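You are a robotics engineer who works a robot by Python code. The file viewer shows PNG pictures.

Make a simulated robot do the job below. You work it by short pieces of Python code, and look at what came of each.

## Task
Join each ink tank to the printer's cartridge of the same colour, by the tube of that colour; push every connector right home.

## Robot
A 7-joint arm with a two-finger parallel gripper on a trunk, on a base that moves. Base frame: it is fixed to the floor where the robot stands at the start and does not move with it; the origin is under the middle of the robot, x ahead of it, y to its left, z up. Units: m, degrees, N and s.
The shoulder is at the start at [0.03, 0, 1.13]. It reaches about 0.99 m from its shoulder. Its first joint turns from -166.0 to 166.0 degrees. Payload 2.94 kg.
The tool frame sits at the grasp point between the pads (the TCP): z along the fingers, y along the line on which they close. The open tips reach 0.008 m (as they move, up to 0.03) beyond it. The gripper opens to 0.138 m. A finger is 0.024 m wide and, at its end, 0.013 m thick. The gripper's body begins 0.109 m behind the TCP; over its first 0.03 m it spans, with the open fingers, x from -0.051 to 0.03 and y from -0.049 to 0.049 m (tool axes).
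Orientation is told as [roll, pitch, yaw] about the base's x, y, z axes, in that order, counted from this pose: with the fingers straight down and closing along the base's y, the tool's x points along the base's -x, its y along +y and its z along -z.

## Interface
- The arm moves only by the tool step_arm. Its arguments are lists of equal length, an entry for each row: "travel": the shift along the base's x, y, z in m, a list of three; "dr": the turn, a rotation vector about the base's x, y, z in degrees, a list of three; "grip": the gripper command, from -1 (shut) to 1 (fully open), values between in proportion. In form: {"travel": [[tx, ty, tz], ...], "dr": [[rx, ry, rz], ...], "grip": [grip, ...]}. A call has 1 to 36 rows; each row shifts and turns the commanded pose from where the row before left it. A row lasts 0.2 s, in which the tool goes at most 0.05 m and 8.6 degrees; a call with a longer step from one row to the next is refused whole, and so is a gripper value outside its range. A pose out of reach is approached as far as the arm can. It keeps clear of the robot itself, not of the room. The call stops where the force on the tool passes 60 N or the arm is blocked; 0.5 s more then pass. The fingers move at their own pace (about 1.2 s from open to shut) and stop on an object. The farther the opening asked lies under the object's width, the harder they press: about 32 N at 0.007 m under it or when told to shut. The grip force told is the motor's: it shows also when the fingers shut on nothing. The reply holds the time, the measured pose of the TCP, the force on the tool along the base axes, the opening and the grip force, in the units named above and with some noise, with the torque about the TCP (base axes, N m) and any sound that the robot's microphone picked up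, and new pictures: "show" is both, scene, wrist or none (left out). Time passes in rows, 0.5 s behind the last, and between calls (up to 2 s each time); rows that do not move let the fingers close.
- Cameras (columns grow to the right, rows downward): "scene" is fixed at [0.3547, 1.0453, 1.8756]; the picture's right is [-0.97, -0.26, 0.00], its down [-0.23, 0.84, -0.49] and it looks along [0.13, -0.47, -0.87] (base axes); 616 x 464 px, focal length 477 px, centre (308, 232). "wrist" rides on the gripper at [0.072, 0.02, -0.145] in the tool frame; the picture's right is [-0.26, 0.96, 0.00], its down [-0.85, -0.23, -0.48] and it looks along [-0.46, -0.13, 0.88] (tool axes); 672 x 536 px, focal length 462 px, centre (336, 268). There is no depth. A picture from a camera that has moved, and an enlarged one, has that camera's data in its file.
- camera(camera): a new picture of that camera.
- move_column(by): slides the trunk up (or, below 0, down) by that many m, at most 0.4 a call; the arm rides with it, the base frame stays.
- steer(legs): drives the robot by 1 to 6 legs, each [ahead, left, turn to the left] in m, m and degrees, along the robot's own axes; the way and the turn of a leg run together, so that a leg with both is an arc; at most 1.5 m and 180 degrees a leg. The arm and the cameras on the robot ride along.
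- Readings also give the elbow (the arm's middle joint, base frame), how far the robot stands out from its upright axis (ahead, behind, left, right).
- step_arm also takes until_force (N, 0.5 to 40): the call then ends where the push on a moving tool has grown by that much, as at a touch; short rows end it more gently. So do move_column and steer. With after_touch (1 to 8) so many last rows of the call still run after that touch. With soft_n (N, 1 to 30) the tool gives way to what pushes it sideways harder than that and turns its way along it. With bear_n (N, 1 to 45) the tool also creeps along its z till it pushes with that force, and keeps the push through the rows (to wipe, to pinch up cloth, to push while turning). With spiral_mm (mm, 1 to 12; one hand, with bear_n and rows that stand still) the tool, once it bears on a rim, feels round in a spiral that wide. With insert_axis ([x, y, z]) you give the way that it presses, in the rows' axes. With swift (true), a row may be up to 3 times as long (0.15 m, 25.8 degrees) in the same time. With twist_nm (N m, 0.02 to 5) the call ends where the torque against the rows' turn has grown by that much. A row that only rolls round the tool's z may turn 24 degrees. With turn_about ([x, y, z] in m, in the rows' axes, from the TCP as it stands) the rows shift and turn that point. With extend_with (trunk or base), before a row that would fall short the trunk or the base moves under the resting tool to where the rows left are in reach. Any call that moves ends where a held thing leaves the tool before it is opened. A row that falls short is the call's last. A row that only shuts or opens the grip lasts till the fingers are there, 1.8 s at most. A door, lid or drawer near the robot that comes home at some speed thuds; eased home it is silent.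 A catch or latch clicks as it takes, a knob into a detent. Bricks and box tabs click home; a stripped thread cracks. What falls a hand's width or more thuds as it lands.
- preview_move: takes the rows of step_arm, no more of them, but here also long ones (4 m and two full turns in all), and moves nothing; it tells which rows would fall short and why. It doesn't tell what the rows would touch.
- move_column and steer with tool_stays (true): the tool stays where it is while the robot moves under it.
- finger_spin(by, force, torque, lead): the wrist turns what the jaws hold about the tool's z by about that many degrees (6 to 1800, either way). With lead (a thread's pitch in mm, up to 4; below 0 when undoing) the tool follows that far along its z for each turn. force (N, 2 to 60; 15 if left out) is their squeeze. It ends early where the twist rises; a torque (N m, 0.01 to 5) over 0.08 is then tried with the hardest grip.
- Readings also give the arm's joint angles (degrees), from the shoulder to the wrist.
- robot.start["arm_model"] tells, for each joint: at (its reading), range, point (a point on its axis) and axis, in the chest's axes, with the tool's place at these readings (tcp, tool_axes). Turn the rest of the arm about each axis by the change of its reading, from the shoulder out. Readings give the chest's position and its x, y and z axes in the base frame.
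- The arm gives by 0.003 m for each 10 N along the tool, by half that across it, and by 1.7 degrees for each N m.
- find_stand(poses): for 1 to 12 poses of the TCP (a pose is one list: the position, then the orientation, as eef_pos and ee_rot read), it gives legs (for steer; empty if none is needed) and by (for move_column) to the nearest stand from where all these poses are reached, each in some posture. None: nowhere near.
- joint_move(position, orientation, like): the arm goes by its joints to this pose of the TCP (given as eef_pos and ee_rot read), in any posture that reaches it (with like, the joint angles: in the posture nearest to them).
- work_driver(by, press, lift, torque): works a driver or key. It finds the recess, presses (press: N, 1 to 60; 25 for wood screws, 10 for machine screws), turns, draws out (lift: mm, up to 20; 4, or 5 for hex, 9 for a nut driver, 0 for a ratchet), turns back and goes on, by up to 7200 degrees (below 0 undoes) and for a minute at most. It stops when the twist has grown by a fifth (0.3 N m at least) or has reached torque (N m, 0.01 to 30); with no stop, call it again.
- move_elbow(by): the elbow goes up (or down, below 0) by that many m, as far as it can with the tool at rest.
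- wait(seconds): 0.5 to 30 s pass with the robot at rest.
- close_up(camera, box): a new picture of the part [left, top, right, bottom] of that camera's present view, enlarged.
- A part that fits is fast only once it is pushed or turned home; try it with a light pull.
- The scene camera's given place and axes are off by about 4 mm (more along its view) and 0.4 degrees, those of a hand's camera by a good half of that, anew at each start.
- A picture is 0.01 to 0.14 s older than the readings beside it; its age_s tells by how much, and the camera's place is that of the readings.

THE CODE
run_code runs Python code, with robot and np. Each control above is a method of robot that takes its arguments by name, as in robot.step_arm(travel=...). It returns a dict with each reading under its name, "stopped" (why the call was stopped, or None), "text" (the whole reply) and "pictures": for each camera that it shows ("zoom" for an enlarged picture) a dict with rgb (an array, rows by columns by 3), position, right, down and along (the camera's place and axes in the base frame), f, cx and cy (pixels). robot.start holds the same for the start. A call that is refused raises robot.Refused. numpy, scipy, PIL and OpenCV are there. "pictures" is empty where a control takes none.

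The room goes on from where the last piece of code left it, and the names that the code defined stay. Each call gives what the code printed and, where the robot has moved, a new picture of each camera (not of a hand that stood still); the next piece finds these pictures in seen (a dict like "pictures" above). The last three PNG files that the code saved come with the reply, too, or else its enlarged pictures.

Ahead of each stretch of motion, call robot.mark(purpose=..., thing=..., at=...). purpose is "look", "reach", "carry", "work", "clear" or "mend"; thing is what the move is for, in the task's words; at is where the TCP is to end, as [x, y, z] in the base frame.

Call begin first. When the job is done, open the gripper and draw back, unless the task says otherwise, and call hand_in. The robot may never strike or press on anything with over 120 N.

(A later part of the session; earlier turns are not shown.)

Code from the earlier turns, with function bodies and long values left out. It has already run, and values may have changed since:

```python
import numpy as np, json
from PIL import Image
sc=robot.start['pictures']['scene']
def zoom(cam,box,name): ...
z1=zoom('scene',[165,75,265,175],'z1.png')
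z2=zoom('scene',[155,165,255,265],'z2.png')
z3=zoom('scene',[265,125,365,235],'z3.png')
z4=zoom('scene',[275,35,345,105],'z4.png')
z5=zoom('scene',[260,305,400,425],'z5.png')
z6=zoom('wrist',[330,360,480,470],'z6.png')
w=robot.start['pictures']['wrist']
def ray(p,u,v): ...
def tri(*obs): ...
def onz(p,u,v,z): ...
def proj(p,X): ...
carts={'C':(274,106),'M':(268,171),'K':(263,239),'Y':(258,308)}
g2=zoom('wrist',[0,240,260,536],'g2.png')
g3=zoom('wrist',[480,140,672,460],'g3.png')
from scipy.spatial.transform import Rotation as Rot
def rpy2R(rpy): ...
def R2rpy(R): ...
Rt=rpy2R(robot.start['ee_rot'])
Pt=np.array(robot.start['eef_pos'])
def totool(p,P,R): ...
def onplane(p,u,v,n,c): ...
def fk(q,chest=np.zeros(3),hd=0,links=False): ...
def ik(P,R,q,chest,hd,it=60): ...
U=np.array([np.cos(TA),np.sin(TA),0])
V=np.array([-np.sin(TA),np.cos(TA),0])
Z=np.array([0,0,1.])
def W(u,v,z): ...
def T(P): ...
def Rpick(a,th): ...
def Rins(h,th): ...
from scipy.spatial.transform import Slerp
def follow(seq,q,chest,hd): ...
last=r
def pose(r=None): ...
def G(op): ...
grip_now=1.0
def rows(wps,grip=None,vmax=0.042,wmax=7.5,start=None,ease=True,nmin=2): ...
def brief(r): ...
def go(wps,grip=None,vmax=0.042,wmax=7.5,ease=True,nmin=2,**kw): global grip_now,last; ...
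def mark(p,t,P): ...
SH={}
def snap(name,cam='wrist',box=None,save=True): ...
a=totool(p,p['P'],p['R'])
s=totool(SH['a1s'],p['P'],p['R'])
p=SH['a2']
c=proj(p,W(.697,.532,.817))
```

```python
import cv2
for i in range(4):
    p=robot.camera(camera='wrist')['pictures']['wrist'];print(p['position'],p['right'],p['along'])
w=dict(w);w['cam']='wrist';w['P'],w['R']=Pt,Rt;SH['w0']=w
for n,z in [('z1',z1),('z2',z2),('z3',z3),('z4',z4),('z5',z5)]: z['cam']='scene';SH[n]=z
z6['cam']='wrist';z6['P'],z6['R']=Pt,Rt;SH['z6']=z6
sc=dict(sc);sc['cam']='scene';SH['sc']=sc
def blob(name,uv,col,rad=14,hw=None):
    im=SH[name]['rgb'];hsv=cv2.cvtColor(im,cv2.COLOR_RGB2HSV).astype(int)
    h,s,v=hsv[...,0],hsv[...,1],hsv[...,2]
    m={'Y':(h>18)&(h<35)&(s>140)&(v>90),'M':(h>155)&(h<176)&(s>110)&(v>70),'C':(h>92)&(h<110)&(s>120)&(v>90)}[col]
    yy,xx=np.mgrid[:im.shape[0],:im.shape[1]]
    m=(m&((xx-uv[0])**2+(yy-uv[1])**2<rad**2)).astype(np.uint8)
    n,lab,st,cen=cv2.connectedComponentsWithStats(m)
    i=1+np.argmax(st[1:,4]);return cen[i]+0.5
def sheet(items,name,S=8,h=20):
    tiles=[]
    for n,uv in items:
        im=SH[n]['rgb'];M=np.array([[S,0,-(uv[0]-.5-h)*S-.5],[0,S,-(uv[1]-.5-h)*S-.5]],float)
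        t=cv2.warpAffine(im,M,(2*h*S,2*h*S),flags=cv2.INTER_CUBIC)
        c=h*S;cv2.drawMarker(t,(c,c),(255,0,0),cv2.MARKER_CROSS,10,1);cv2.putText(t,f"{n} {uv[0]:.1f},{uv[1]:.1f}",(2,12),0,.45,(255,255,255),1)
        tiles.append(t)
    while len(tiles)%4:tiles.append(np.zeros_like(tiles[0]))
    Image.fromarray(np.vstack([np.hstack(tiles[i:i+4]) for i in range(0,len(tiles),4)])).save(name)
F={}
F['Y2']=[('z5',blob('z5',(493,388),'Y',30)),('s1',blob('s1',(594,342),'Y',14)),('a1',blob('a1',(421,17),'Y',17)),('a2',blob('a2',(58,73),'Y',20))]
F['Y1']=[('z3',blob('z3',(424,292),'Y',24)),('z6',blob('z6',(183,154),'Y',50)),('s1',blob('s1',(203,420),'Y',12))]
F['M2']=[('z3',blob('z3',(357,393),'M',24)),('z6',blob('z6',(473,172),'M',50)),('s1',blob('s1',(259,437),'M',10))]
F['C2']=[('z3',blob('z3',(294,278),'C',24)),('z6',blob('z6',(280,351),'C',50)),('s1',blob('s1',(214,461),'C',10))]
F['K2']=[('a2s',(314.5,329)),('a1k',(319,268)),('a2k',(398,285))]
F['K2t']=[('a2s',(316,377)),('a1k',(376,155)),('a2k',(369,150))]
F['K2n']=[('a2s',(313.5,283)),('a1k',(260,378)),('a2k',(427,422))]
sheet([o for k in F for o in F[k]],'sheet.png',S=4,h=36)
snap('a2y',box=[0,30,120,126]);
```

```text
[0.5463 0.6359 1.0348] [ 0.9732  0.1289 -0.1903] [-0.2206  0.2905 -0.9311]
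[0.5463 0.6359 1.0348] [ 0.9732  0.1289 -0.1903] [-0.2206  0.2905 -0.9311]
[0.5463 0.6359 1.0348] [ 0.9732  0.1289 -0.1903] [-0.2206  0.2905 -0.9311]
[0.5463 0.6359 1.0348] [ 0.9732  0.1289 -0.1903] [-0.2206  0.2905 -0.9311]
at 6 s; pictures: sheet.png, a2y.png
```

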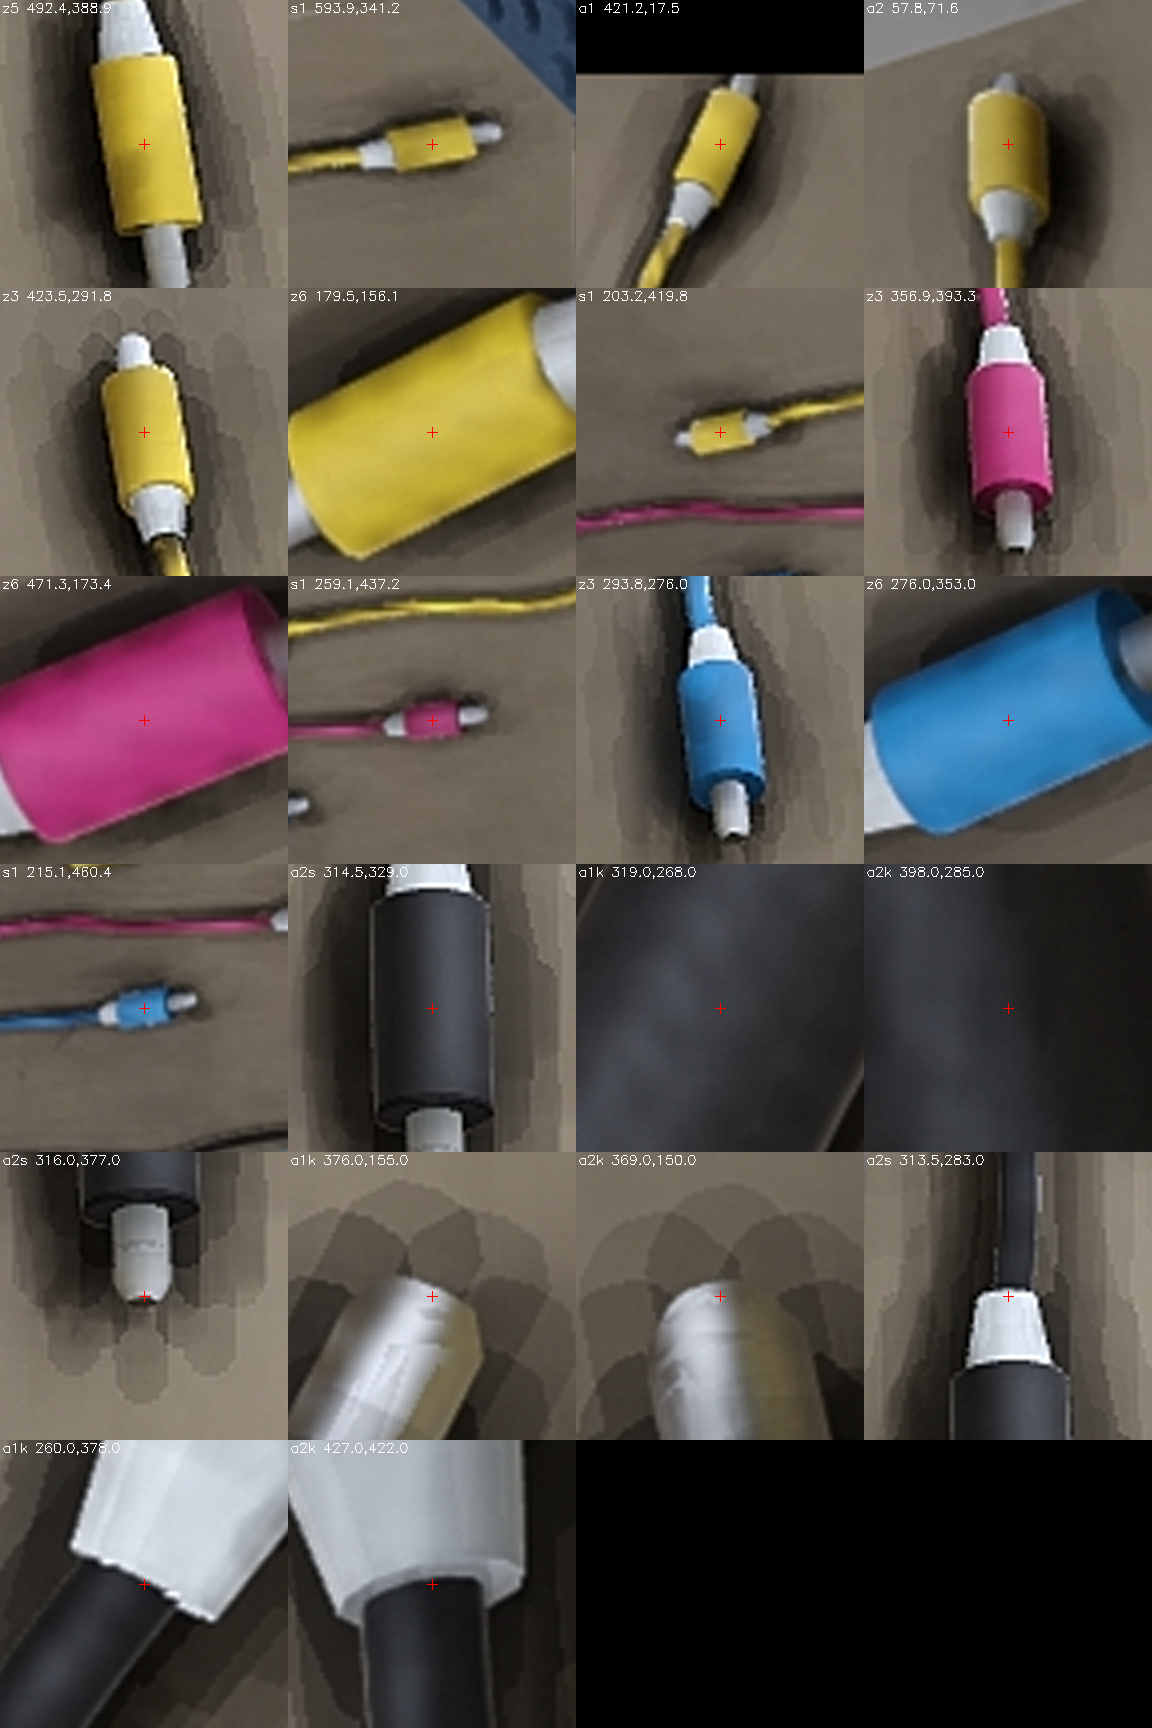

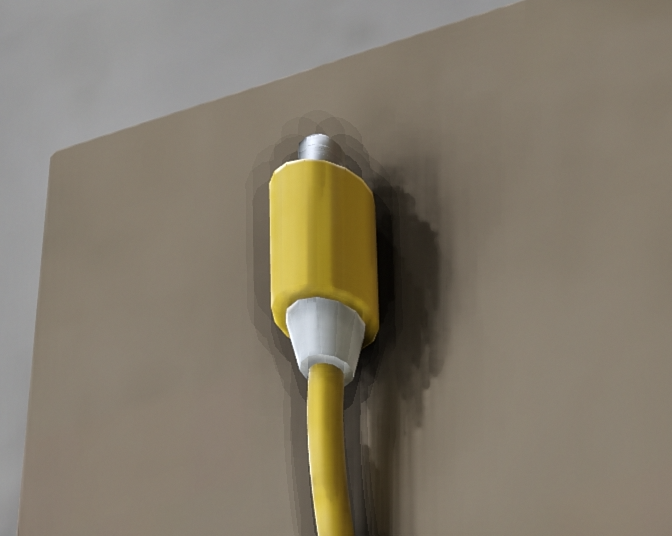

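```python
from scipy.optimize import least_squares
def camR(p): 
    return Rot.from_matrix(np.c_[p['right'],p['down'],p['along']]).as_matrix()
def mount():
    ps=[];rs=[];seenp=[]
    for p in SH.values():
        if p['cam']=='wrist' and not any(np.allclose(p['P'],s) for s in seenp):
            seenp.append(p['P']);ps.append(p['R'].T@(p['position']-p['P']));rs.append(p['R'].T@camR(p))
    return np.mean(ps,0),Rot.from_matrix(rs).mean().as_matrix(),np.std(ps,0)
MP,MR,sd=mount();print(MP,sd)
def tcp_of(p):
    R=camR(p)@MR.T;return np.array(p['position'])-R@MP,R
CAL={'wrist':np.zeros(6),'scene':np.zeros(6)}
def cor(p,cal=None):
    c=(cal or CAL)[p['cam']];R=camR(p);q=dict(p)
    q['position']=np.array(p['position'])+R@c[:3];R2=R@Rot.from_rotvec(c[3:]).as_matrix()
    q['right'],q['down'],q['along']=R2.T
    return q
F['Y2'][3]=('a2y',(324,252))
F['corner']=[('sc',(403.3,427.3)),('a2y',(50,155))]
# finger pad corners: (picture, pixel, wrist picture giving the pose, sign x, sign y)
FG=[('a1f',(162,138),'a1f',1,-1),('a1f',(379,80),'a1f',1,1),('a1f',(205,268),'a1f',-1,-1),
    ('a2s',(365,250),'a2',1,-1),('a2s',(277,255),'a2',1,1),('a1s',(355,345),'a1',-1,-1)]
def ba(verbose=True,flat=('Y2','Y1','M2','C2','K2','K2t','K2n'),extra=None):
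    names=list(F);X0=np.array([tri(*[(cor(SH[n]),*uv) for n,uv in F[k]])[0] for k in names])
    def res(x,split=False):
        cal={'wrist':x[:6],'scene':x[6:12]};zt,zc=x[12:14];X=x[14:].reshape(-1,3);out=[];lab=[]
        C={}
        def cc(n):
            if n not in C:C[n]=cor(SH[n],cal)
            return C[n]
        for k,Xk in zip(names,X):
            for n,uv in F[k]:
                p=cc(n);d=np.linalg.norm(Xk-p['position']);sig=np.hypot(0.5,0.00025*p['f']/d)
                out+=list((proj(p,Xk)-uv)/sig);lab+=[k+n]*2
            if k in flat:out.append((Xk[2]-zc)/0.0004);lab.append(k+'z')
        for n,uv,pn,sx,sy in FG:
            P,R=tcp_of(SH[pn]);Xk=P+R@np.array([sx*0.0115,sy*0.0168,zt]);p=cc(n)
            d=np.linalg.norm(Xk-p['position']);sig=(0.0005 if p['cam']=='wrist' else 0.001)*p['f']/d
            out+=list((proj(p,Xk)-uv)/sig);lab+=['fg'+n]*2
        out+=list(x[:3]/0.002)+list(x[3:6]/np.radians(.2))+list(x[6:9]/[.004,.004,.008])+list(x[9:12]/np.radians(.4))
        return (np.array(out),lab) if split else np.array(out)
    s=least_squares(res,np.r_[CAL['wrist'],CAL['scene'],.028,.82,X0.ravel()],x_scale=1e-3,loss='soft_l1',f_scale=2)
    x=s.x;CAL['wrist'],CAL['scene']=x[:6],x[6:12];sdv=np.sqrt(np.diag(np.linalg.inv(s.jac.T@s.jac)))
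    PT={k:v for k,v in zip(names,x[14:].reshape(-1,3))}
    if verbose:
        for c,i in(('wrist',0),('scene',6)):print(c,x[i:i+3]*1e3,np.degrees(x[i+3:i+6]),'sd',sdv[i:i+3]*1e3,np.degrees(sdv[i+3:i+6]))
        print('tip z',x[12],sdv[12],'axis z',x[13],sdv[13]);r,lab=res(x,True)
        print('rms',np.sqrt(np.mean(r**2)),[(l,round(v,1)) for l,v in zip(lab,r) if abs(v)>2])
        for i,k in enumerate(names):print(k,T(PT[k]),(sdv[14+3*i:17+3*i]*1e3).round(1))
    return PT
PT=ba()
```

```text
[ 0.0713  0.0208 -0.1459] [0.0005 0.0009 0.0008]
wrist [-1.6419  1.7615 -5.6234] [ 0.3207 -0.0683 -0.1117] sd [0.4249 0.7893 1.1232] [0.0725 0.1005 0.1125]
scene [-0.2275 -6.9927 -7.1697] [-0.132  -0.4945 -0.0832] sd [2.9652 3.211  1.7962] [0.1751 0.1494 0.1053]
tip z 0.025990082235295302 0.0016580978534703353 axis z 0.8083828545085446 0.0013901027003919624
rms 0.8270332961293196 [('C2s1', np.float64(-2.1))]
Y2 [0.51   0.7171 0.8087] [0.9 1.2 1.4]
Y1 [0.5407 0.1707 0.8083] [0.7 1.1 1.4]
M2 [0.5886 0.2443 0.8085] [0.7 1.1 1.5]
C2 [0.6232 0.1546 0.8084] [0.8 1.2 1.4]
K2 [0.7021 0.532  0.8082] [0.4 1.2 1.4]
K2t [0.702  0.5518 0.8083] [0.4 1.3 1.4]
K2n [0.7019 0.5127 0.8082] [0.4 1.2 1.4]
corner [0.4583 0.7606 0.8011] [1.5 1.4 1.7]
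at 6 s; pictures: none, as the robot has not moved
```

```python
p=cor(SH['a2k'])
for n,uv in [('tip',(369,150)),('fL',(339,214)),('fR',(426,201)),('rL',(366,368)),('rR',(458,354)),('neck',(427,422)),('pinL',(353,180)),('pinR',(394,174))]: print(n,T(onz(p,*uv,.8083)))
p=cor(SH['a2s'])
for n,uv in [('tip',(316,377)),('fL',(300,356)),('fR',(330,356)),('rL',(299.5,302)),('rR',(329,302))]: print(n,T(onz(p,*uv,.8083)))
P,R=tcp_of(SH['a2']);print(T(P))
a=totool(cor(SH['a2']),P,R)
for n,uv in [('Ldist',(241,256)),('Rdist',(419,212)),('Lmid',(209,324)),('Rmid',(450,271)),('Lp1',(223,346)),('Lp2',(150,510)),('Rp1',(436,297)),('Rp2',(510,460))]: print(n,onplane(a,*uv,[1,0,0],0.013))
a=totool(cor(SH['w0']),*tcp_of(SH['w0']))
for n,uv in [('Ldist',(71,326)),('Rdist',(623,193))]: print(n,onplane(a,*uv,[1,0,0],0.013))
g2['cam']=g3['cam']='wrist'
a=totool(cor(g2),*tcp_of(g2));b=totool(cor(g3),*tcp_of(g3))
for uv in [(277,47),(324,138)]: print('L',onplane(a,*uv,[0,1,0],-0.069))
for uv in [(430,55),(433,160)]: print('R',onplane(b,*uv,[0,1,0],0.069))
```

```text
tip [0.7023 0.5521 0.8083]
fL [0.6966 0.544  0.8083]
fR [0.7081 0.5428 0.8083]
rL [0.6959 0.5219 0.8083]
rR [0.7078 0.5208 0.8083]
neck [0.7021 0.5128 0.8083]
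pinL [0.6993 0.5483 0.8083]
pinR [0.7048 0.5477 0.8083]
tip [0.7019 0.5519 0.8083]
fL [0.7081 0.543  0.8083]
fR [0.6961 0.5436 0.8083]
rL [0.7078 0.5206 0.8083]
rR [0.6959 0.5212 0.8083]
[0.696  0.4965 0.8841]
Ldist [ 0.013  -0.0304 -0.0108]
Rdist [ 0.013   0.0311 -0.0109]
Lmid [ 0.013  -0.0317 -0.0504]
Rmid [ 0.013   0.0323 -0.0515]
Lp1 [ 0.013  -0.0251 -0.062 ]
Lp2 [ 0.013 -0.028 -0.104]
Rp1 [ 0.013   0.027  -0.0614]
Rp2 [ 0.013   0.029  -0.1064]
Ldist [ 0.013  -0.0829 -0.0324]
Rdist [ 0.013   0.0835 -0.032 ]
L [ 0.0118 -0.069   0.0031]
L [-0.0118 -0.069   0.0031]
R [ 0.0134  0.069  -0.0017]
R [-0.0116  0.069   0.0015]
at 6 s; pictures: none, as the robot has not moved
```

```python
def true_pose():
    return tcp_of(robot.camera(camera='wrist')['pictures']['wrist'])
def go(wps,grip=None,vmax=0.042,wmax=7.5,ease=True,nmin=2,start=None,**kw):
    global last,grip_now
    rw=rows(wps,grip,vmax,wmax,ease=ease,nmin=nmin,start=start or true_pose())
    last=robot.step_arm(**rw,**kw);grip_now=rw['grip'][-1];brief(last);return last
go([(W(.7021,.5157,.838),Rpick(V,42))],G(0.021),vmax=0.02)
snap('a3',save=False);P,R=true_pose();print(T(P))
p=cor(SH['a3']);c=proj(p,W(.702,.532,.8083));print(c)
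snap('a3k',box=[c[0]-80,c[1]-64,c[0]+80,c[1]+64]);snap('a3s','scene',box=[245,280,325,350]);
```

```text
t 7.4 stopped None uvz [0.7025 0.5136 0.8388] rot [0.1, 48.0, -71.9] F(uvz) [ 0.7 -0.1 -0.6] tq [0.03, -0.03, 0.01] open 0.0208 gf 0.0 q [-8.1, 72.0, 22.7, 60.8, 38.1, 42.7, 75.9]
   >> joints allow a turn about the tool's z of: [100.0, -290.0]
[0.7007 0.5164 0.8382]
[346.6344 244.5107]
at 7 s; pictures: scene, wrist, a3k.png, a3s.png
```

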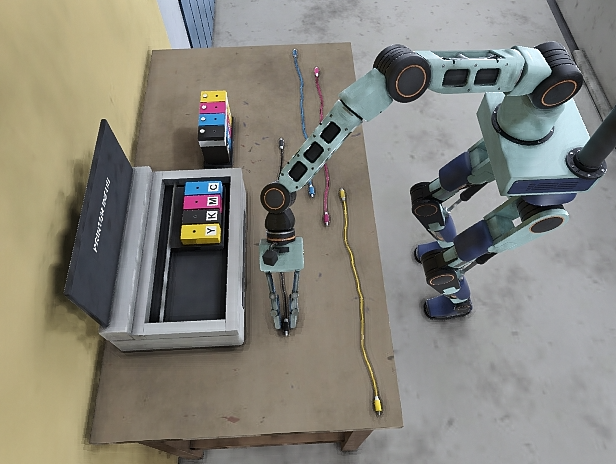

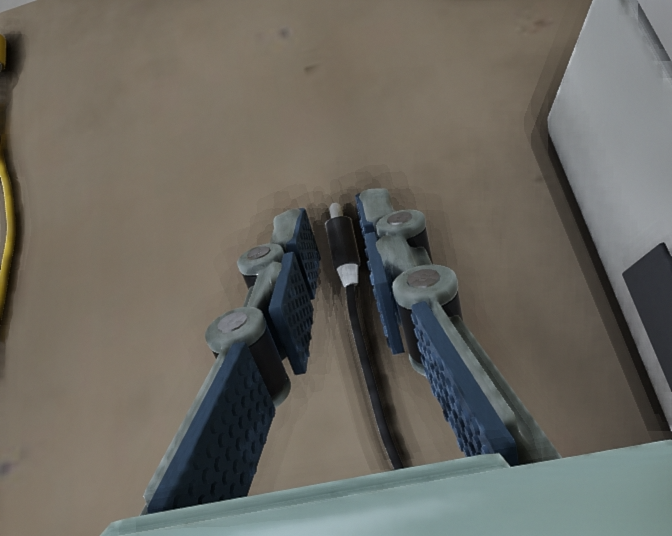

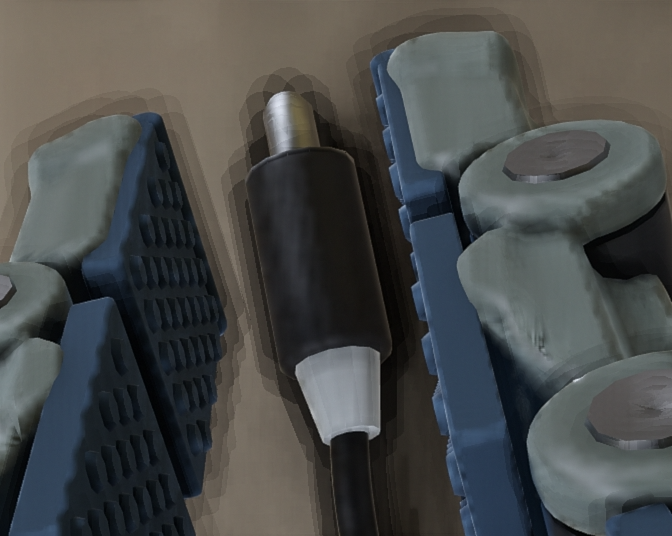

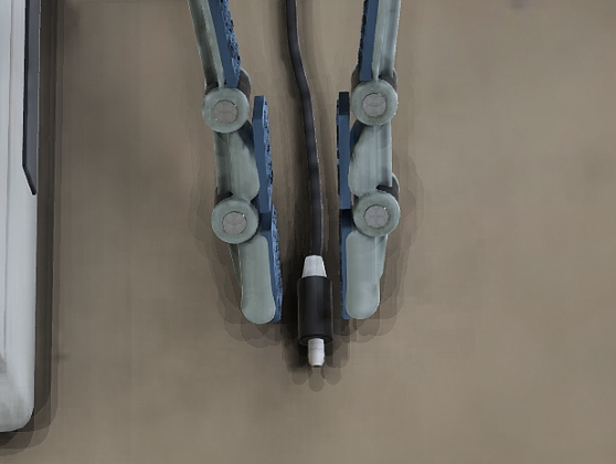

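```python
print(T(tcp_of(seen['wrist'])[0]),T(true_pose()[0]))
for i in range(5):
    r=robot.wait(seconds=0.5);print(r['clock'],T(np.array(r['eef_pos'])),r['ee_rot'],T(true_pose()[0]),R2rpy(true_pose()[1]).round(2),r['contact_force'],r['chest position'])
last=r
```

```text
[0.7007 0.5164 0.8382] [0.7007 0.5164 0.8382]
7.9 [0.7026 0.5136 0.8391] [0.2, 48.0, -71.9] [0.7009 0.5164 0.8384] [  0.05  47.93 -71.96] [0.0, -0.4, 0.2] [0.0371, 0.1174, 1.1318]
8.4 [0.7026 0.5136 0.8391] [0.2, 48.0, -71.9] [0.7009 0.5164 0.8384] [  0.05  47.92 -71.96] [-0.1, -0.7, 0.8] [0.0371, 0.1174, 1.1318]
8.9 [0.7026 0.5136 0.8391] [0.2, 48.0, -71.9] [0.7009 0.5164 0.8384] [  0.05  47.92 -71.96] [-0.1, 0.7, -0.4] [0.0371, 0.1174, 1.1318]
9.4 [0.7026 0.5136 0.8391] [0.2, 48.0, -71.9] [0.7009 0.5164 0.8384] [  0.04  47.92 -71.96] [-1.5, 0.6, -0.5] [0.0371, 0.1174, 1.1318]
9.9 [0.7026 0.5135 0.8391] [0.2, 48.0, -71.9] [0.7009 0.5164 0.8384] [  0.04  47.92 -71.96] [-0.9, 0.5, 0.3] [0.0371, 0.1174, 1.1318]
at 10 s; pictures: scene, wrist
```

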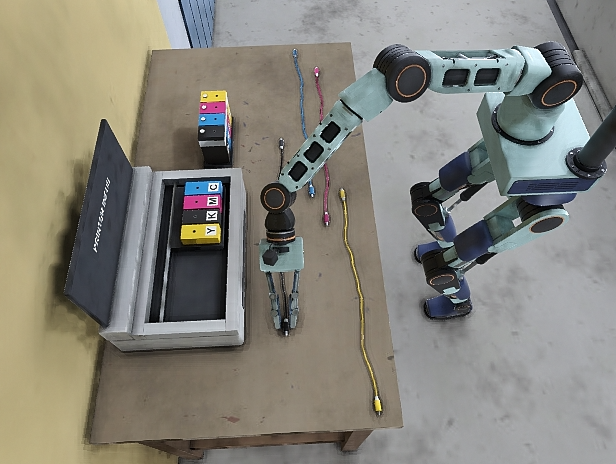

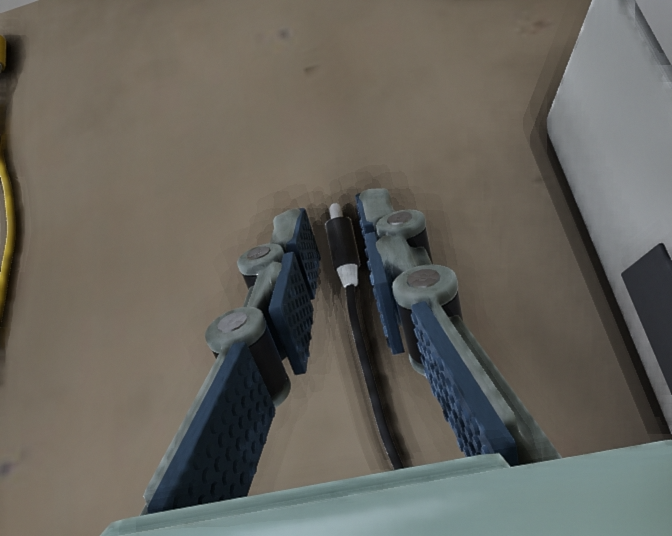

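```python
p=cor(SH['a3k'])
for n,uv in [('tip',(286,95)),('fL',(247,178)),('fR',(354,160)),('rL',(281,366)),('rR',(392,350)),('neck',(355,432))]: print(n,T(onz(p,*uv,.8083)))
a=totool(p,*tcp_of(p))
for uv,x in [((160,114),.012),((371,62),.012),((227,322),-.012),((556,155),.013)]: print(onplane(a,*uv,[1,0,0],x))
# scene: mid-point of the distal pivots in both poses
for n,A,B,zz in [('a2s',(235,166),(397,159),None),('a3s',(233.5,222.5),(376.5,216.5),None)]:
    P,R=tcp_of(SH[n[:2]]);X=P+R@np.array([.013,0,-.011]);p=cor(SH[n])
    print(n,T(X),T((onz(p,*A,X[2])+onz(p,*B,X[2]))/2))
for n in ['w0','s1','a1','a2','a3']: print(n,SH[n]['R'].T@(SH[n]['position']-SH[n]['P']),T(tcp_of(SH[n])[0]-SH[n]['P']))
```

```text
tip [0.7005 0.5529 0.8083]
fL [0.6946 0.5444 0.8083]
fR [0.7063 0.5434 0.8083]
rL [0.6945 0.5225 0.8083]
rR [0.7061 0.5214 0.8083]
neck [0.7007 0.5137 0.8083]
[ 0.012  -0.0075  0.0216]
[0.012  0.0125 0.021 ]
[-0.012  -0.0081  0.0252]
[ 0.013   0.0256 -0.0118]
a2s [0.6959 0.4971 0.9011] [0.6962 0.4974 0.9011]
a3s [0.7007 0.517  0.8552] [0.703  0.5155 0.8552]
w0 [ 0.0714  0.0207 -0.1461] [-0.     -0.0002  0.0004]
s1 [ 0.0704  0.0223 -0.1446] [ 0.0009  0.0014 -0.0014]
a1 [ 0.0718  0.0201 -0.1466] [-0.0011 -0.0005  0.0008]
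a2 [ 0.0715  0.0203 -0.1461] [-0.0002  0.0001  0.0004]
a3 [ 0.0729  0.0193 -0.1432] [-0.0017  0.0029 -0.0006]
at 10 s; pictures: none, as the robot has not moved
```

```python
CMD=[W(.7021,.5157,.8385),Rpick(V,42)]
def meas():
    P1,R1=pose();P2,R2=true_pose();return (P1+P2)/2,Rot.from_matrix([R1,R2]).mean().as_matrix()
def go(wps,grip=None,vmax=0.042,wmax=7.5,ease=True,nmin=2,**kw):
    global last,grip_now
    rw=rows(wps,grip,vmax,wmax,ease=ease,nmin=nmin,start=tuple(CMD))
    last=robot.step_arm(**rw,**kw);grip_now=rw['grip'][-1];brief(last)
    M=meas();CMD[0]=np.array(wps[-1][0],float);CMD[1]=wps[-1][1]
    if last['stopped'] or kw.get('bear_n') or kw.get('soft_n'): CMD[0],CMD[1]=M
    print('   cmd',T(CMD[0]),'meas-cmd',(T(M[0]-CMD[0])*1e3).round(1),Rot.from_matrix(M[1]@CMD[1].T).as_rotvec(degrees=True).round(2))
    return last
def grip(g,n=1):
    global last,grip_now
    last=robot.step_arm(travel=[[0,0,0]]*n,dr=[[0,0,0]]*n,grip=[g]*n);grip_now=g;brief(last);return last
def snap(name,cam='wrist',box=None,save=True):
    r=robot.camera(camera=cam) if box is None else robot.close_up(camera=cam,box=[int(round(b)) for b in box])
    p=dict(r['pictures'][cam if box is None else 'zoom']);p['cam']=cam
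    p['P'],p['R']=pose();p['cmd']=(CMD[0].copy(),CMD[1].copy());SH[name]=p
    if save:Image.fromarray(p['rgb']).save(name+'.png')
    return p
go([(W(.7021,.5157,.8225),Rpick(V,42))],vmax=0.002,ease=False,until_force=3)
snap('a4k',box=[262,170,422,298]);snap('a4s','scene',box=[245,280,325,350]);
```

```text
t 12.0 stopped stopped in row 8: the force on the tool changed by as much as was asked; the commanded pose now lies on the row's line, as far along as the tool got uvz [0.7035 0.515  0.8289] rot [0.1, 48.0, -72.0] F(uvz) [-0.1  0.4  0.8] tq [0.02, 0.01, 0.0] open 0.0205 gf 0.0 q [-8.3, 73.4, 22.7, 59.7, 38.1, 42.6, 75.5]
   >> joints allow a turn about the tool's z of: [100.0, -290.0]
   >> stopped in row 8: the force on the tool changed by as much as was asked; the commanded pose now lies on the row's line, as far along as the tool got
   cmd [0.7038 0.5157 0.8291] meas-cmd [0. 0. 0.] [0. 0. 0.]
at 12 s; pictures: scene, wrist, a4k.png, a4s.png
```

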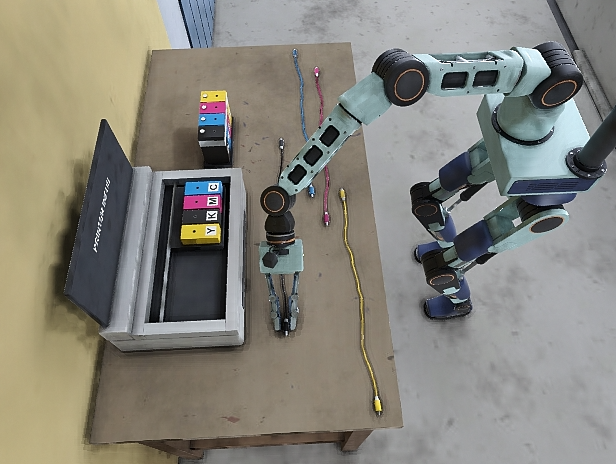

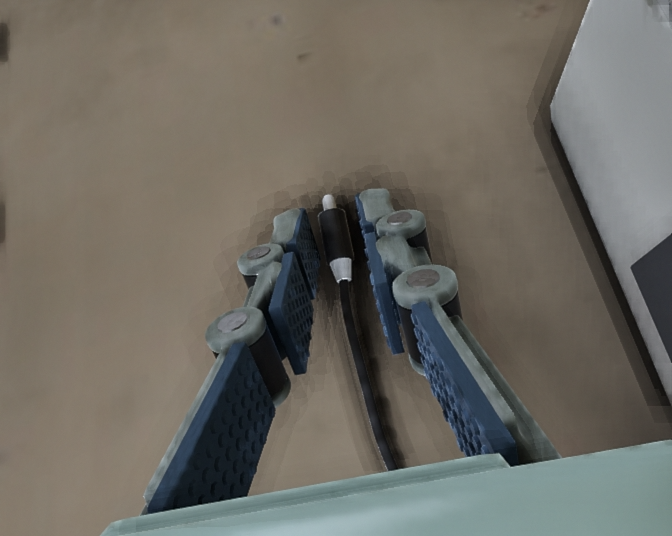

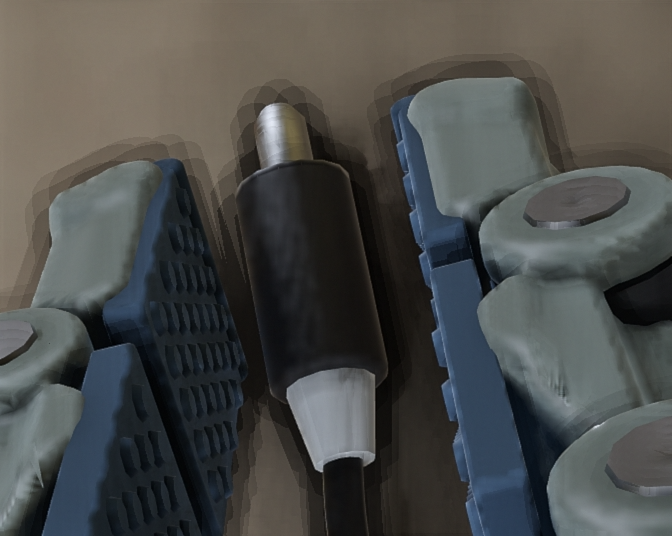

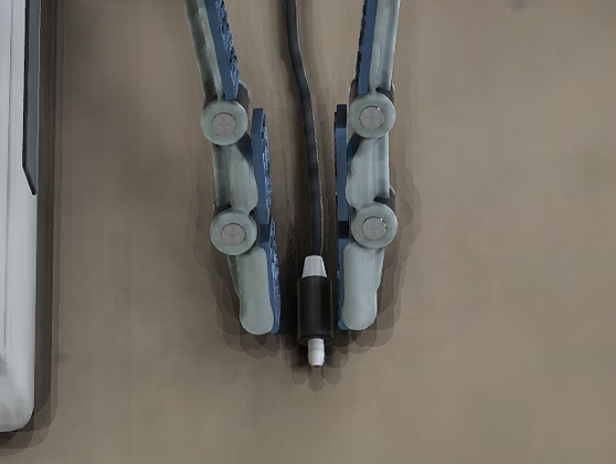

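```python
def rel(steps,grips=None,**kw):
    global last,grip_now
    steps=[np.array(s,float) for s in steps];grips=grips or [grip_now]*len(steps)
    last=robot.step_arm(travel=[s.tolist() for s in steps],dr=[[0,0,0]]*len(steps),grip=list(grips),**kw);grip_now=grips[-1];brief(last)
    M=meas();CMD[0]=CMD[0]+np.sum(steps,0)
    if last['stopped'] or kw.get('bear_n') or kw.get('soft_n'): CMD[0],CMD[1]=M
    print('   cmd',T(CMD[0]),'meas-cmd',(T(M[0]-CMD[0])*1e3).round(1),Rot.from_matrix(M[1]@CMD[1].T).as_rotvec(degrees=True).round(2))
    return last
CMD[1]=Rpick(V,42)
rel([W(-.0013,-.002,0),[0,0,0]],[grip_now,-1])
snap('a5k',box=[262,170,422,298]);snap('a5s','scene',box=[245,280,325,350]);
```

```text
t 12.9 stopped None uvz [0.7011 0.5106 0.8282] rot [0.1, 48.0, -72.0] F(uvz) [-0.2  0.3 -0.4] tq [0.03, 0.01, -0.02] open 0.012 gf 32.1 q [-7.8, 72.9, 22.9, 60.9, 38.3, 42.1, 74.9]
   >> joints allow a turn about the tool's z of: [110.0, -290.0]
   cmd [0.7025 0.5137 0.8291] meas-cmd [-0.9 -1.6 -0.5] [ 0.01 -0.07 -0.11]
at 13 s; pictures: scene, wrist, a5k.png, a5s.png
```

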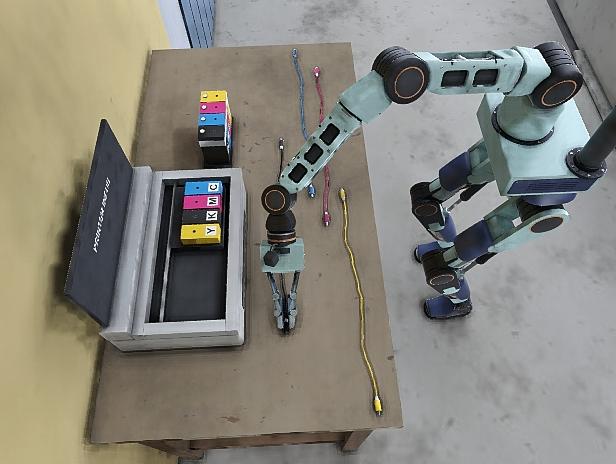

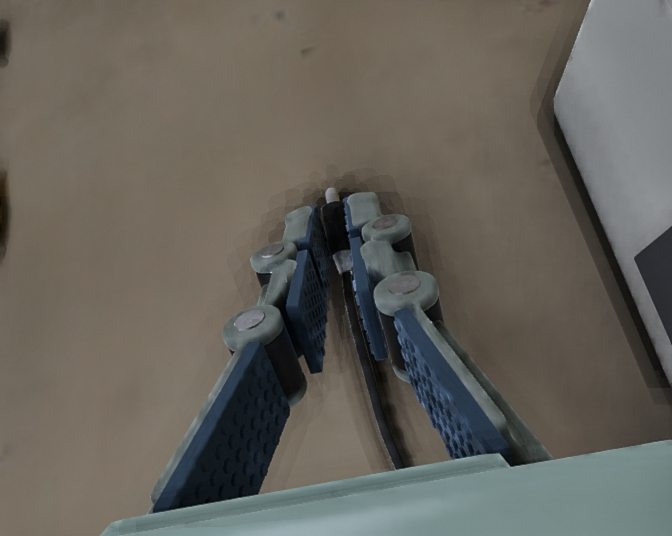

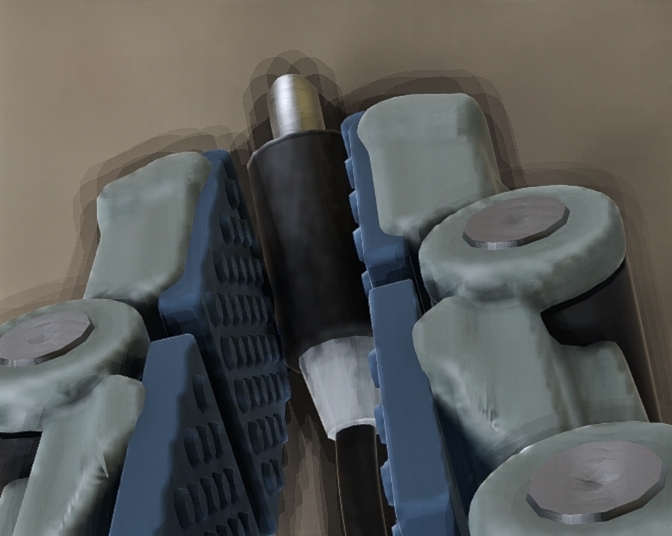

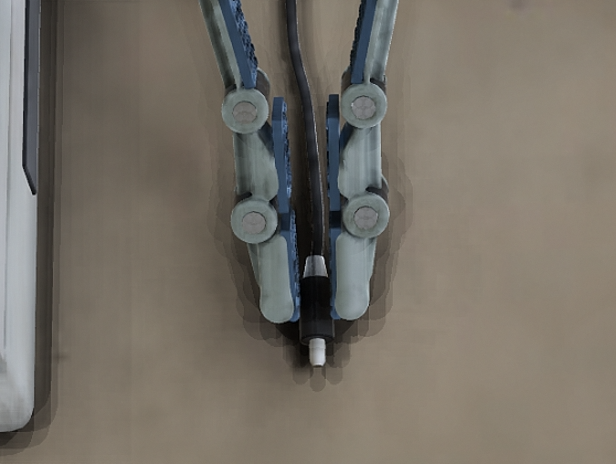

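```python
for z in (.88,.89,.9):print(z,[(k,T(onz(cor(z2),*v,z))[:2]) for k,v in carts.items()])
Pg=W(.7018,.5125,.8285);Rg=Rpick(V,42)
a=totool(cor(SH['a5k']),*tcp_of(SH['a5k']))
nrm=Rg.T@Z
for n,uv in [('tip',(292,77)),('neck',(360,428))]: print(n,onplane(a,*uv,nrm,.8083-.8285))
tipT=np.array([.0116,0,.043]);RI=Rins(U,42)
def blend(Ra,Rb,t):return Slerp([0,1],Rot.from_matrix([Ra,Rb]))(t).as_matrix()
goal=W(.872,.278,.96)-RI@tipT
wps=[(W(.705,.50,.89),blend(Rg,RI,.08)),(W(.76,.39,.995),blend(Rg,RI,.6)),(goal,RI)]
print(robot.preview_move(**rows(wps,start=tuple(CMD)))['text'])
mark('carry','black tube',W(.902,.278,.88)-RI@tipT)
go(wps)
snap('b1',save=False);snap('b1k',box=[262,170,422,298]);
```

```text
0.88 [('C', array([0.9151, 0.1795])), ('M', array([0.9156, 0.2219])), ('K', array([0.9154, 0.2647])), ('Y', array([0.9152, 0.3067]))]
0.89 [('C', array([0.9126, 0.1865])), ('M', array([0.9131, 0.2284])), ('K', array([0.9129, 0.2708])), ('Y', array([0.9127, 0.3124]))]
0.9 [('C', array([0.91  , 0.1935])), ('M', array([0.9105, 0.235 ])), ('K', array([0.9104, 0.277 ])), ('Y', array([0.9102, 0.3181]))]
tip [0.0111 0.0006 0.0425]
neck [-0.0154  0.0004  0.0131]
every row is in reach
t 17.0 stopped None uvz [0.8517 0.2763 0.9997] rot [-0.1, -42.0, 18.3] F(uvz) [-0.1 -0.3 -0.6] tq [0.06, 0.0, 0.0] open 0.012 gf 32.0 q [-21.6, 45.7, -7.4, 76.8, -21.8, 18.8, 36.5]
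   >> joints allow a turn about the tool's z of: [190.0, -240.0]
   cmd [0.8518 0.278  0.9997] meas-cmd [-0.2 -1.6 -0.7] [-0.05 -0.01  0.18]
at 18 s; pictures: scene, wrist, b1k.png
```

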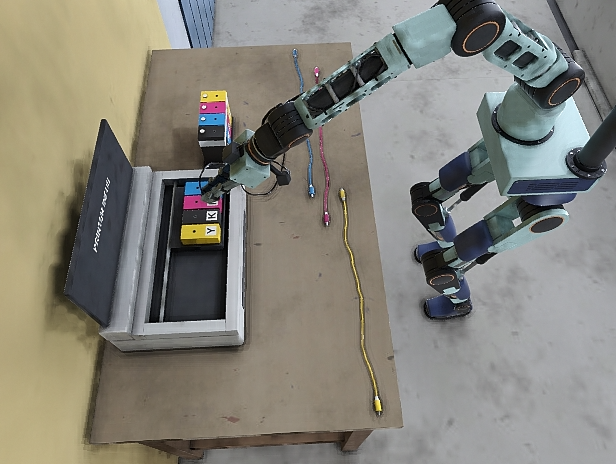

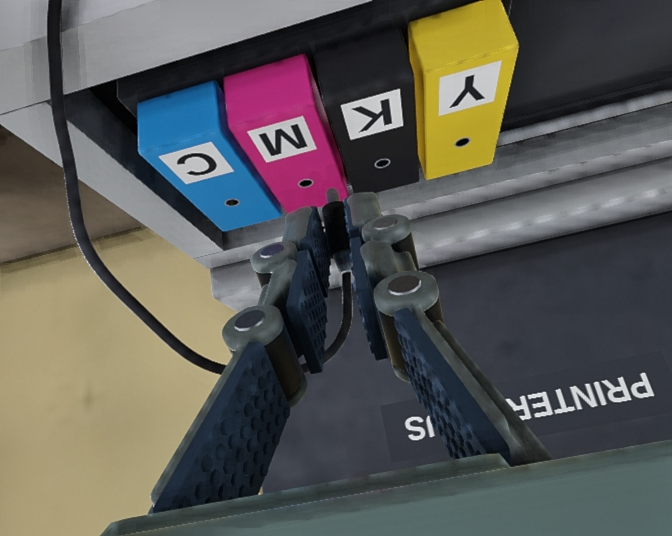

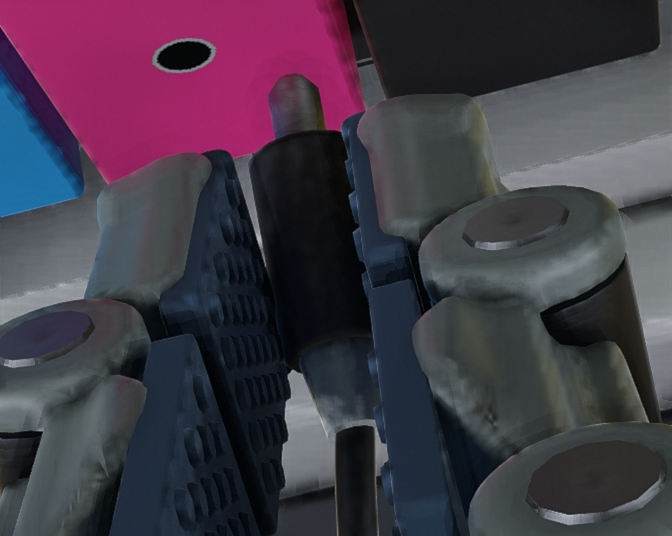

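```python
def hole(name,uv,rad,thr=None):
    # centre of the dark disc inside the bright ring
    im=SH[name]['rgb'].astype(float);g=cv2.GaussianBlur(im.min(2),(0,0),.8)
    best=None;c=np.array(uv,float)
    for it in range(3):
        pts=[]
        for t in np.linspace(0,2*np.pi,72,endpoint=False):
            rr=np.arange(1,rad,.25);xs=c[0]+rr*np.cos(t)-.5;ys=c[1]+rr*np.sin(t)-.5
            v=cv2.remap(g.astype(np.float32),xs[None].astype(np.float32),ys[None].astype(np.float32),cv2.INTER_LINEAR)[0]
            i=np.argmax(v);wv=np.clip(v-(v[i]*.8),0,None)*(abs(rr-rr[i])<rad/4);r0=(wv*rr).sum()/wv.sum()
            pts.append(c+r0*np.array([np.cos(t),np.sin(t)]))
        e=cv2.fitEllipse(np.array(pts,np.float32));c=np.array(e[0])
    return c,np.round(e[1],1)
snap('b1h',box=[215,90,485,240]);snap('b1s','scene',box=[180,110,320,260]);
p=SH['b1h'];b1=SH['b1']
def conv(pa,pb,uv):
    o,d=ray(pa,*uv);return proj(pb,o+d)
H={}
for k,uv in {'C':(232,202),'M':(305,183),'K':(382,163),'Y':(462,142)}.items():
    c,e=hole('b1h',conv(b1,p,uv),30);c2,e2=hole('z2',carts[k],12);H[k]=c
    F['c'+k]=[('z2',c2),('b1h',c)]
    X,er=tri((cor(z2),*c2),(cor(p),*c));print(k,c,e,c2,e2,T(X),np.round(er,4),'dia',e[1]/p['f']*((X-p['position'])@p['along']))
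```

```text
C [ 42.6844 361.4866] [17.5 35. ] [273.6771 106.1189] [11.7 14.3] [0.9009 0.2199 0.9361] [0.001 0.001] dia 0.007236815589794206
M [225.7891 313.5087] [18.7 35.1] [268.672 171.207] [12.1 14.6] [0.9005 0.2604 0.9365] [0.0011 0.0011] dia 0.007090675374797346
K [416.6697 263.6545] [19.  36.4] [263.4997 238.5234] [12.1 14.5] [0.9001 0.3008 0.9369] [0.0012 0.0012] dia 0.007180954491478576
Y [615.7847 211.669 ] [19.5 38.8] [258.1046 308.3092] [13.6 15.8] [0.8998 0.3409 0.9373] [0.0013 0.0013] dia 0.007475229815208464
at 18 s; pictures: b1h.png, b1s.png
```

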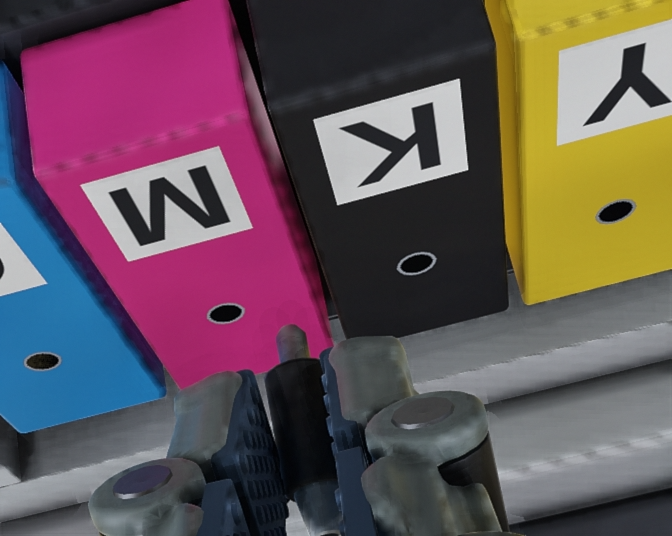

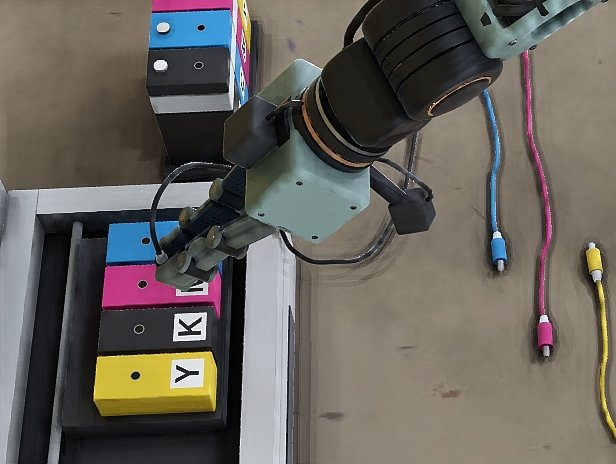

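```python
tipT=np.array([.0112,0.0003,.0426])
CMD[0]=CMD[0]+W(0,-.0008,-.0003)
hK=W(.9001,.3008,.9369)
mark('carry','black tube',hK-.009*Z-RI@tipT)
go([(hK+.008*Z-RI@tipT,RI)],vmax=.015)
snap('b2',save=False);snap('b2k',box=[282,140,392,228]);
c=proj(cor(sc),hK+.02*Z);snap('b2s','scene',box=[c[0]-40,c[1]-30,c[0]+40,c[1]+30]);
```

```text
t 18.9 stopped None uvz [0.8796 0.2994 0.9837] rot [-0.1, -41.8, 18.1] F(uvz) [ 0.8 -0.1  0. ] tq [0.04, -0.03, 0.03] open 0.012 gf 31.7 q [-21.9, 52.4, -6.5, 66.4, -21.0, 22.8, 36.3]
   >> joints allow a turn about the tool's z of: [180.0, -230.0]
   cmd [0.8799 0.3005 0.9841] meas-cmd [ 0.5 -1.3 -0.2] [-0.1   0.09  0.06]
at 19 s; pictures: scene, wrist, b2k.png, b2s.png
```

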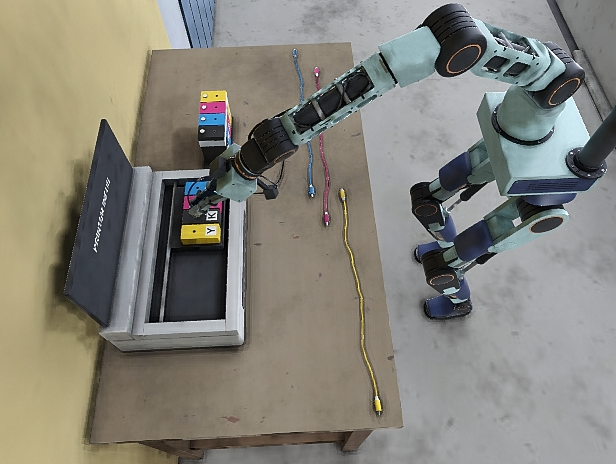

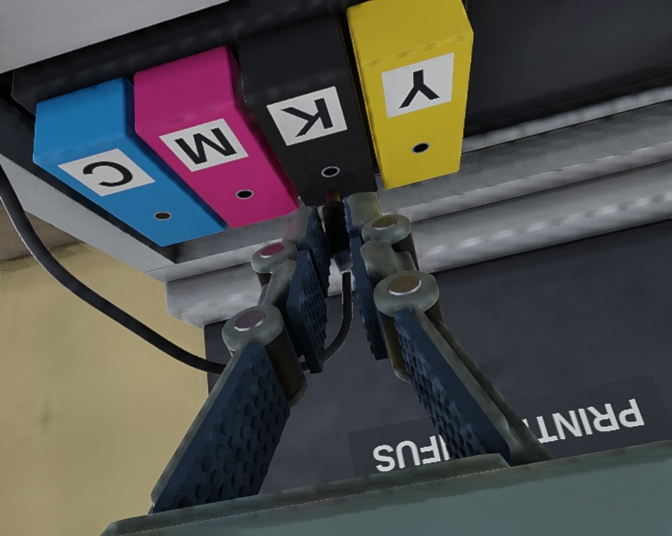

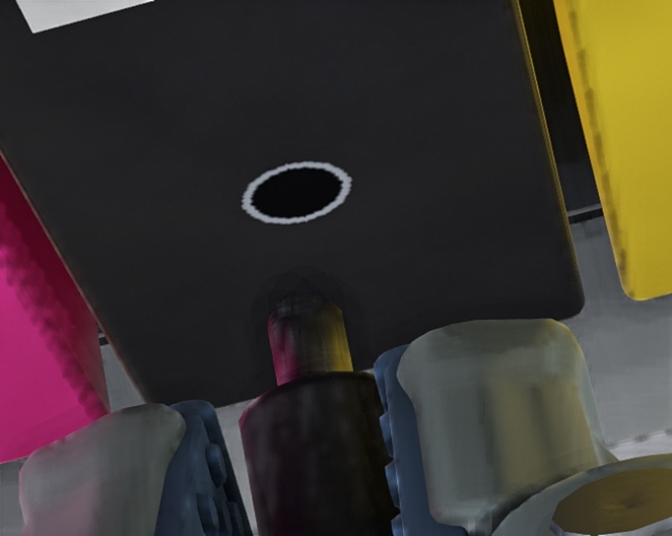

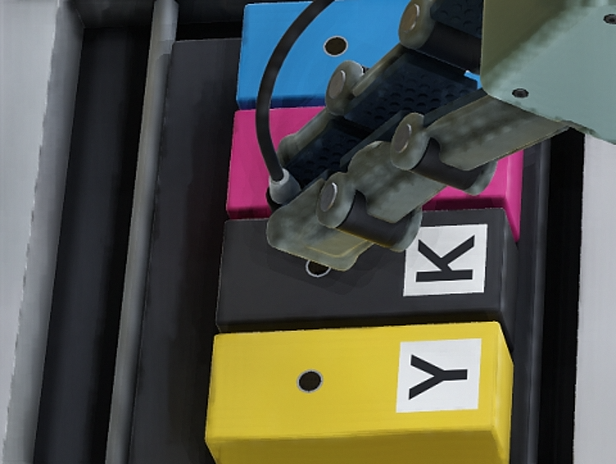

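```python
snap('b2h',box=[140,110,445,250],save=False)
HC={}
for k in 'CMKY':
    HC[k]=tri(*[(cor(SH[n]),*uv) for n,uv in F['c'+k]])[0]
obs={}
for k,uv in {'C':(163,215),'M':(245,194),'K':(331,172),'Y':(421,148)}.items():
    c,e=hole('b2h',conv(SH['b2'],SH['b2h'],uv),30);obs[k]=c
def locate(name,obs,PTS):
    # true camera position from known points, orientation kept
    p=cor(SH[name]);p0=np.array(p['position'])
    def res(d):
        q=dict(p);q['position']=p0+d
        return np.r_[np.concatenate([proj(q,PTS[k])-obs[k] for k in obs])/(p['f']/462*0.15),d/0.002]
    s=least_squares(res,np.zeros(3),x_scale=1e-3)
    P,R=tcp_of(SH[name]);print('shift',T(s.x)*1e3,'res',s.fun[:-3].round(1))
    return P+s.x,R,s.x
P,R,d=locate('b2h',obs,HC)
tip=P+R@tipT;print('tip-hole mm',T(tip-HC['K'])*1e3,'tcp',T(P))
neckT=np.array([-.0154,.0004,.0131])
print('axis',T(R@(tipT-neckT)/np.linalg.norm(tipT-neckT)))
N=P+R@neckT;ps=cor(SH['b2s']);print('neck pred',proj(ps,N),'hole pred',proj(ps,HC['K']),proj(ps,HC['Y']))
print('neck seen - hole',T(onz(ps,280,177,N[2])-HC['K'])*1e3)
q=cor(SH['b2k']);q['position']=q['position']+d
print('tip px',proj(q,tip),'hole px',proj(q,HC['K']),hole('b2k',(297,192),75),'tip down',proj(q,np.r_[tip[:2],HC['K'][2]]))
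```

```text
shift [-0.6104  0.1673 -0.3624] res [-0.7 -4.1 -0.7 -1.   0.   1.5  1.2  3.3]
tip-hole mm [ 0.709  -1.3476  7.6227] tcp [0.8807 0.2991 0.9837]
axis [-0.0014 -0.0037 -1.    ]
neck pred [283.6291 182.3922] hole pred [320.675  269.6641] [312.3429 385.4126]
neck seen - hole [ 1.9524 -3.1167 47.3441]
tip px [298.5683 294.1248] hole px [296.7725 194.1549] (array([296.65  , 192.8683]), array([ 53.7, 100.4])) tip down [280.8667 203.8561]
at 19 s; pictures: 080_zoom.png
```

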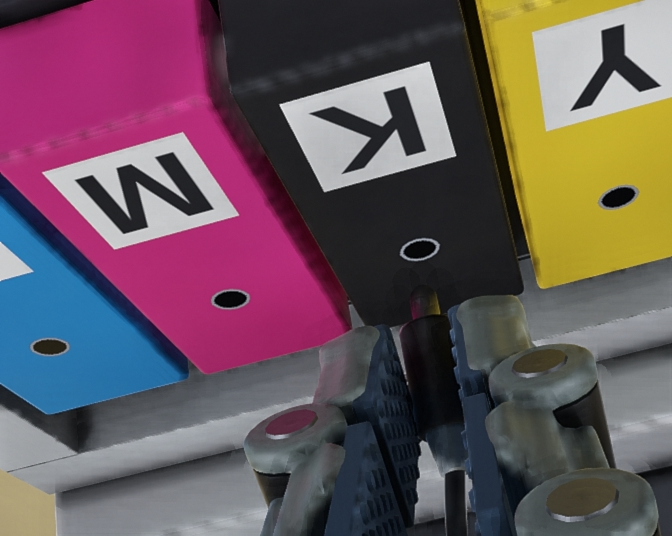

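```python
mark('work','black tube',hK-.009*Z-RI@tipT)
rel([W(-.0007,.0013,-.003)]+[W(0,0,-.002)]*7,until_force=5)
snap('b3k',box=[282,140,392,228]);
```

```text
t 21.2 stopped stopped in row 8: the force on the tool changed by as much as was asked; the commanded pose now lies on the row's line, as far along as the tool got uvz [0.8787 0.3015 0.9726] rot [-0.1, -42.0, 18.1] F(uvz) [ 0.5 -0.4 -0.2] tq [-0.02, -0.01, 0.01] open 0.012 gf 31.7 q [-22.5, 53.2, -7.3, 67.0, -21.1, 21.5, 37.2]
   >> joints allow a turn about the tool's z of: [180.0, -230.0]
   >> stopped in row 8: the force on the tool changed by as much as was asked; the commanded pose now lies on the row's line, as far along as the tool got
   cmd [0.8795 0.3013 0.9727] meas-cmd [0. 0. 0.] [0. 0. 0.]
at 21 s; pictures: scene, wrist, b3k.png
```

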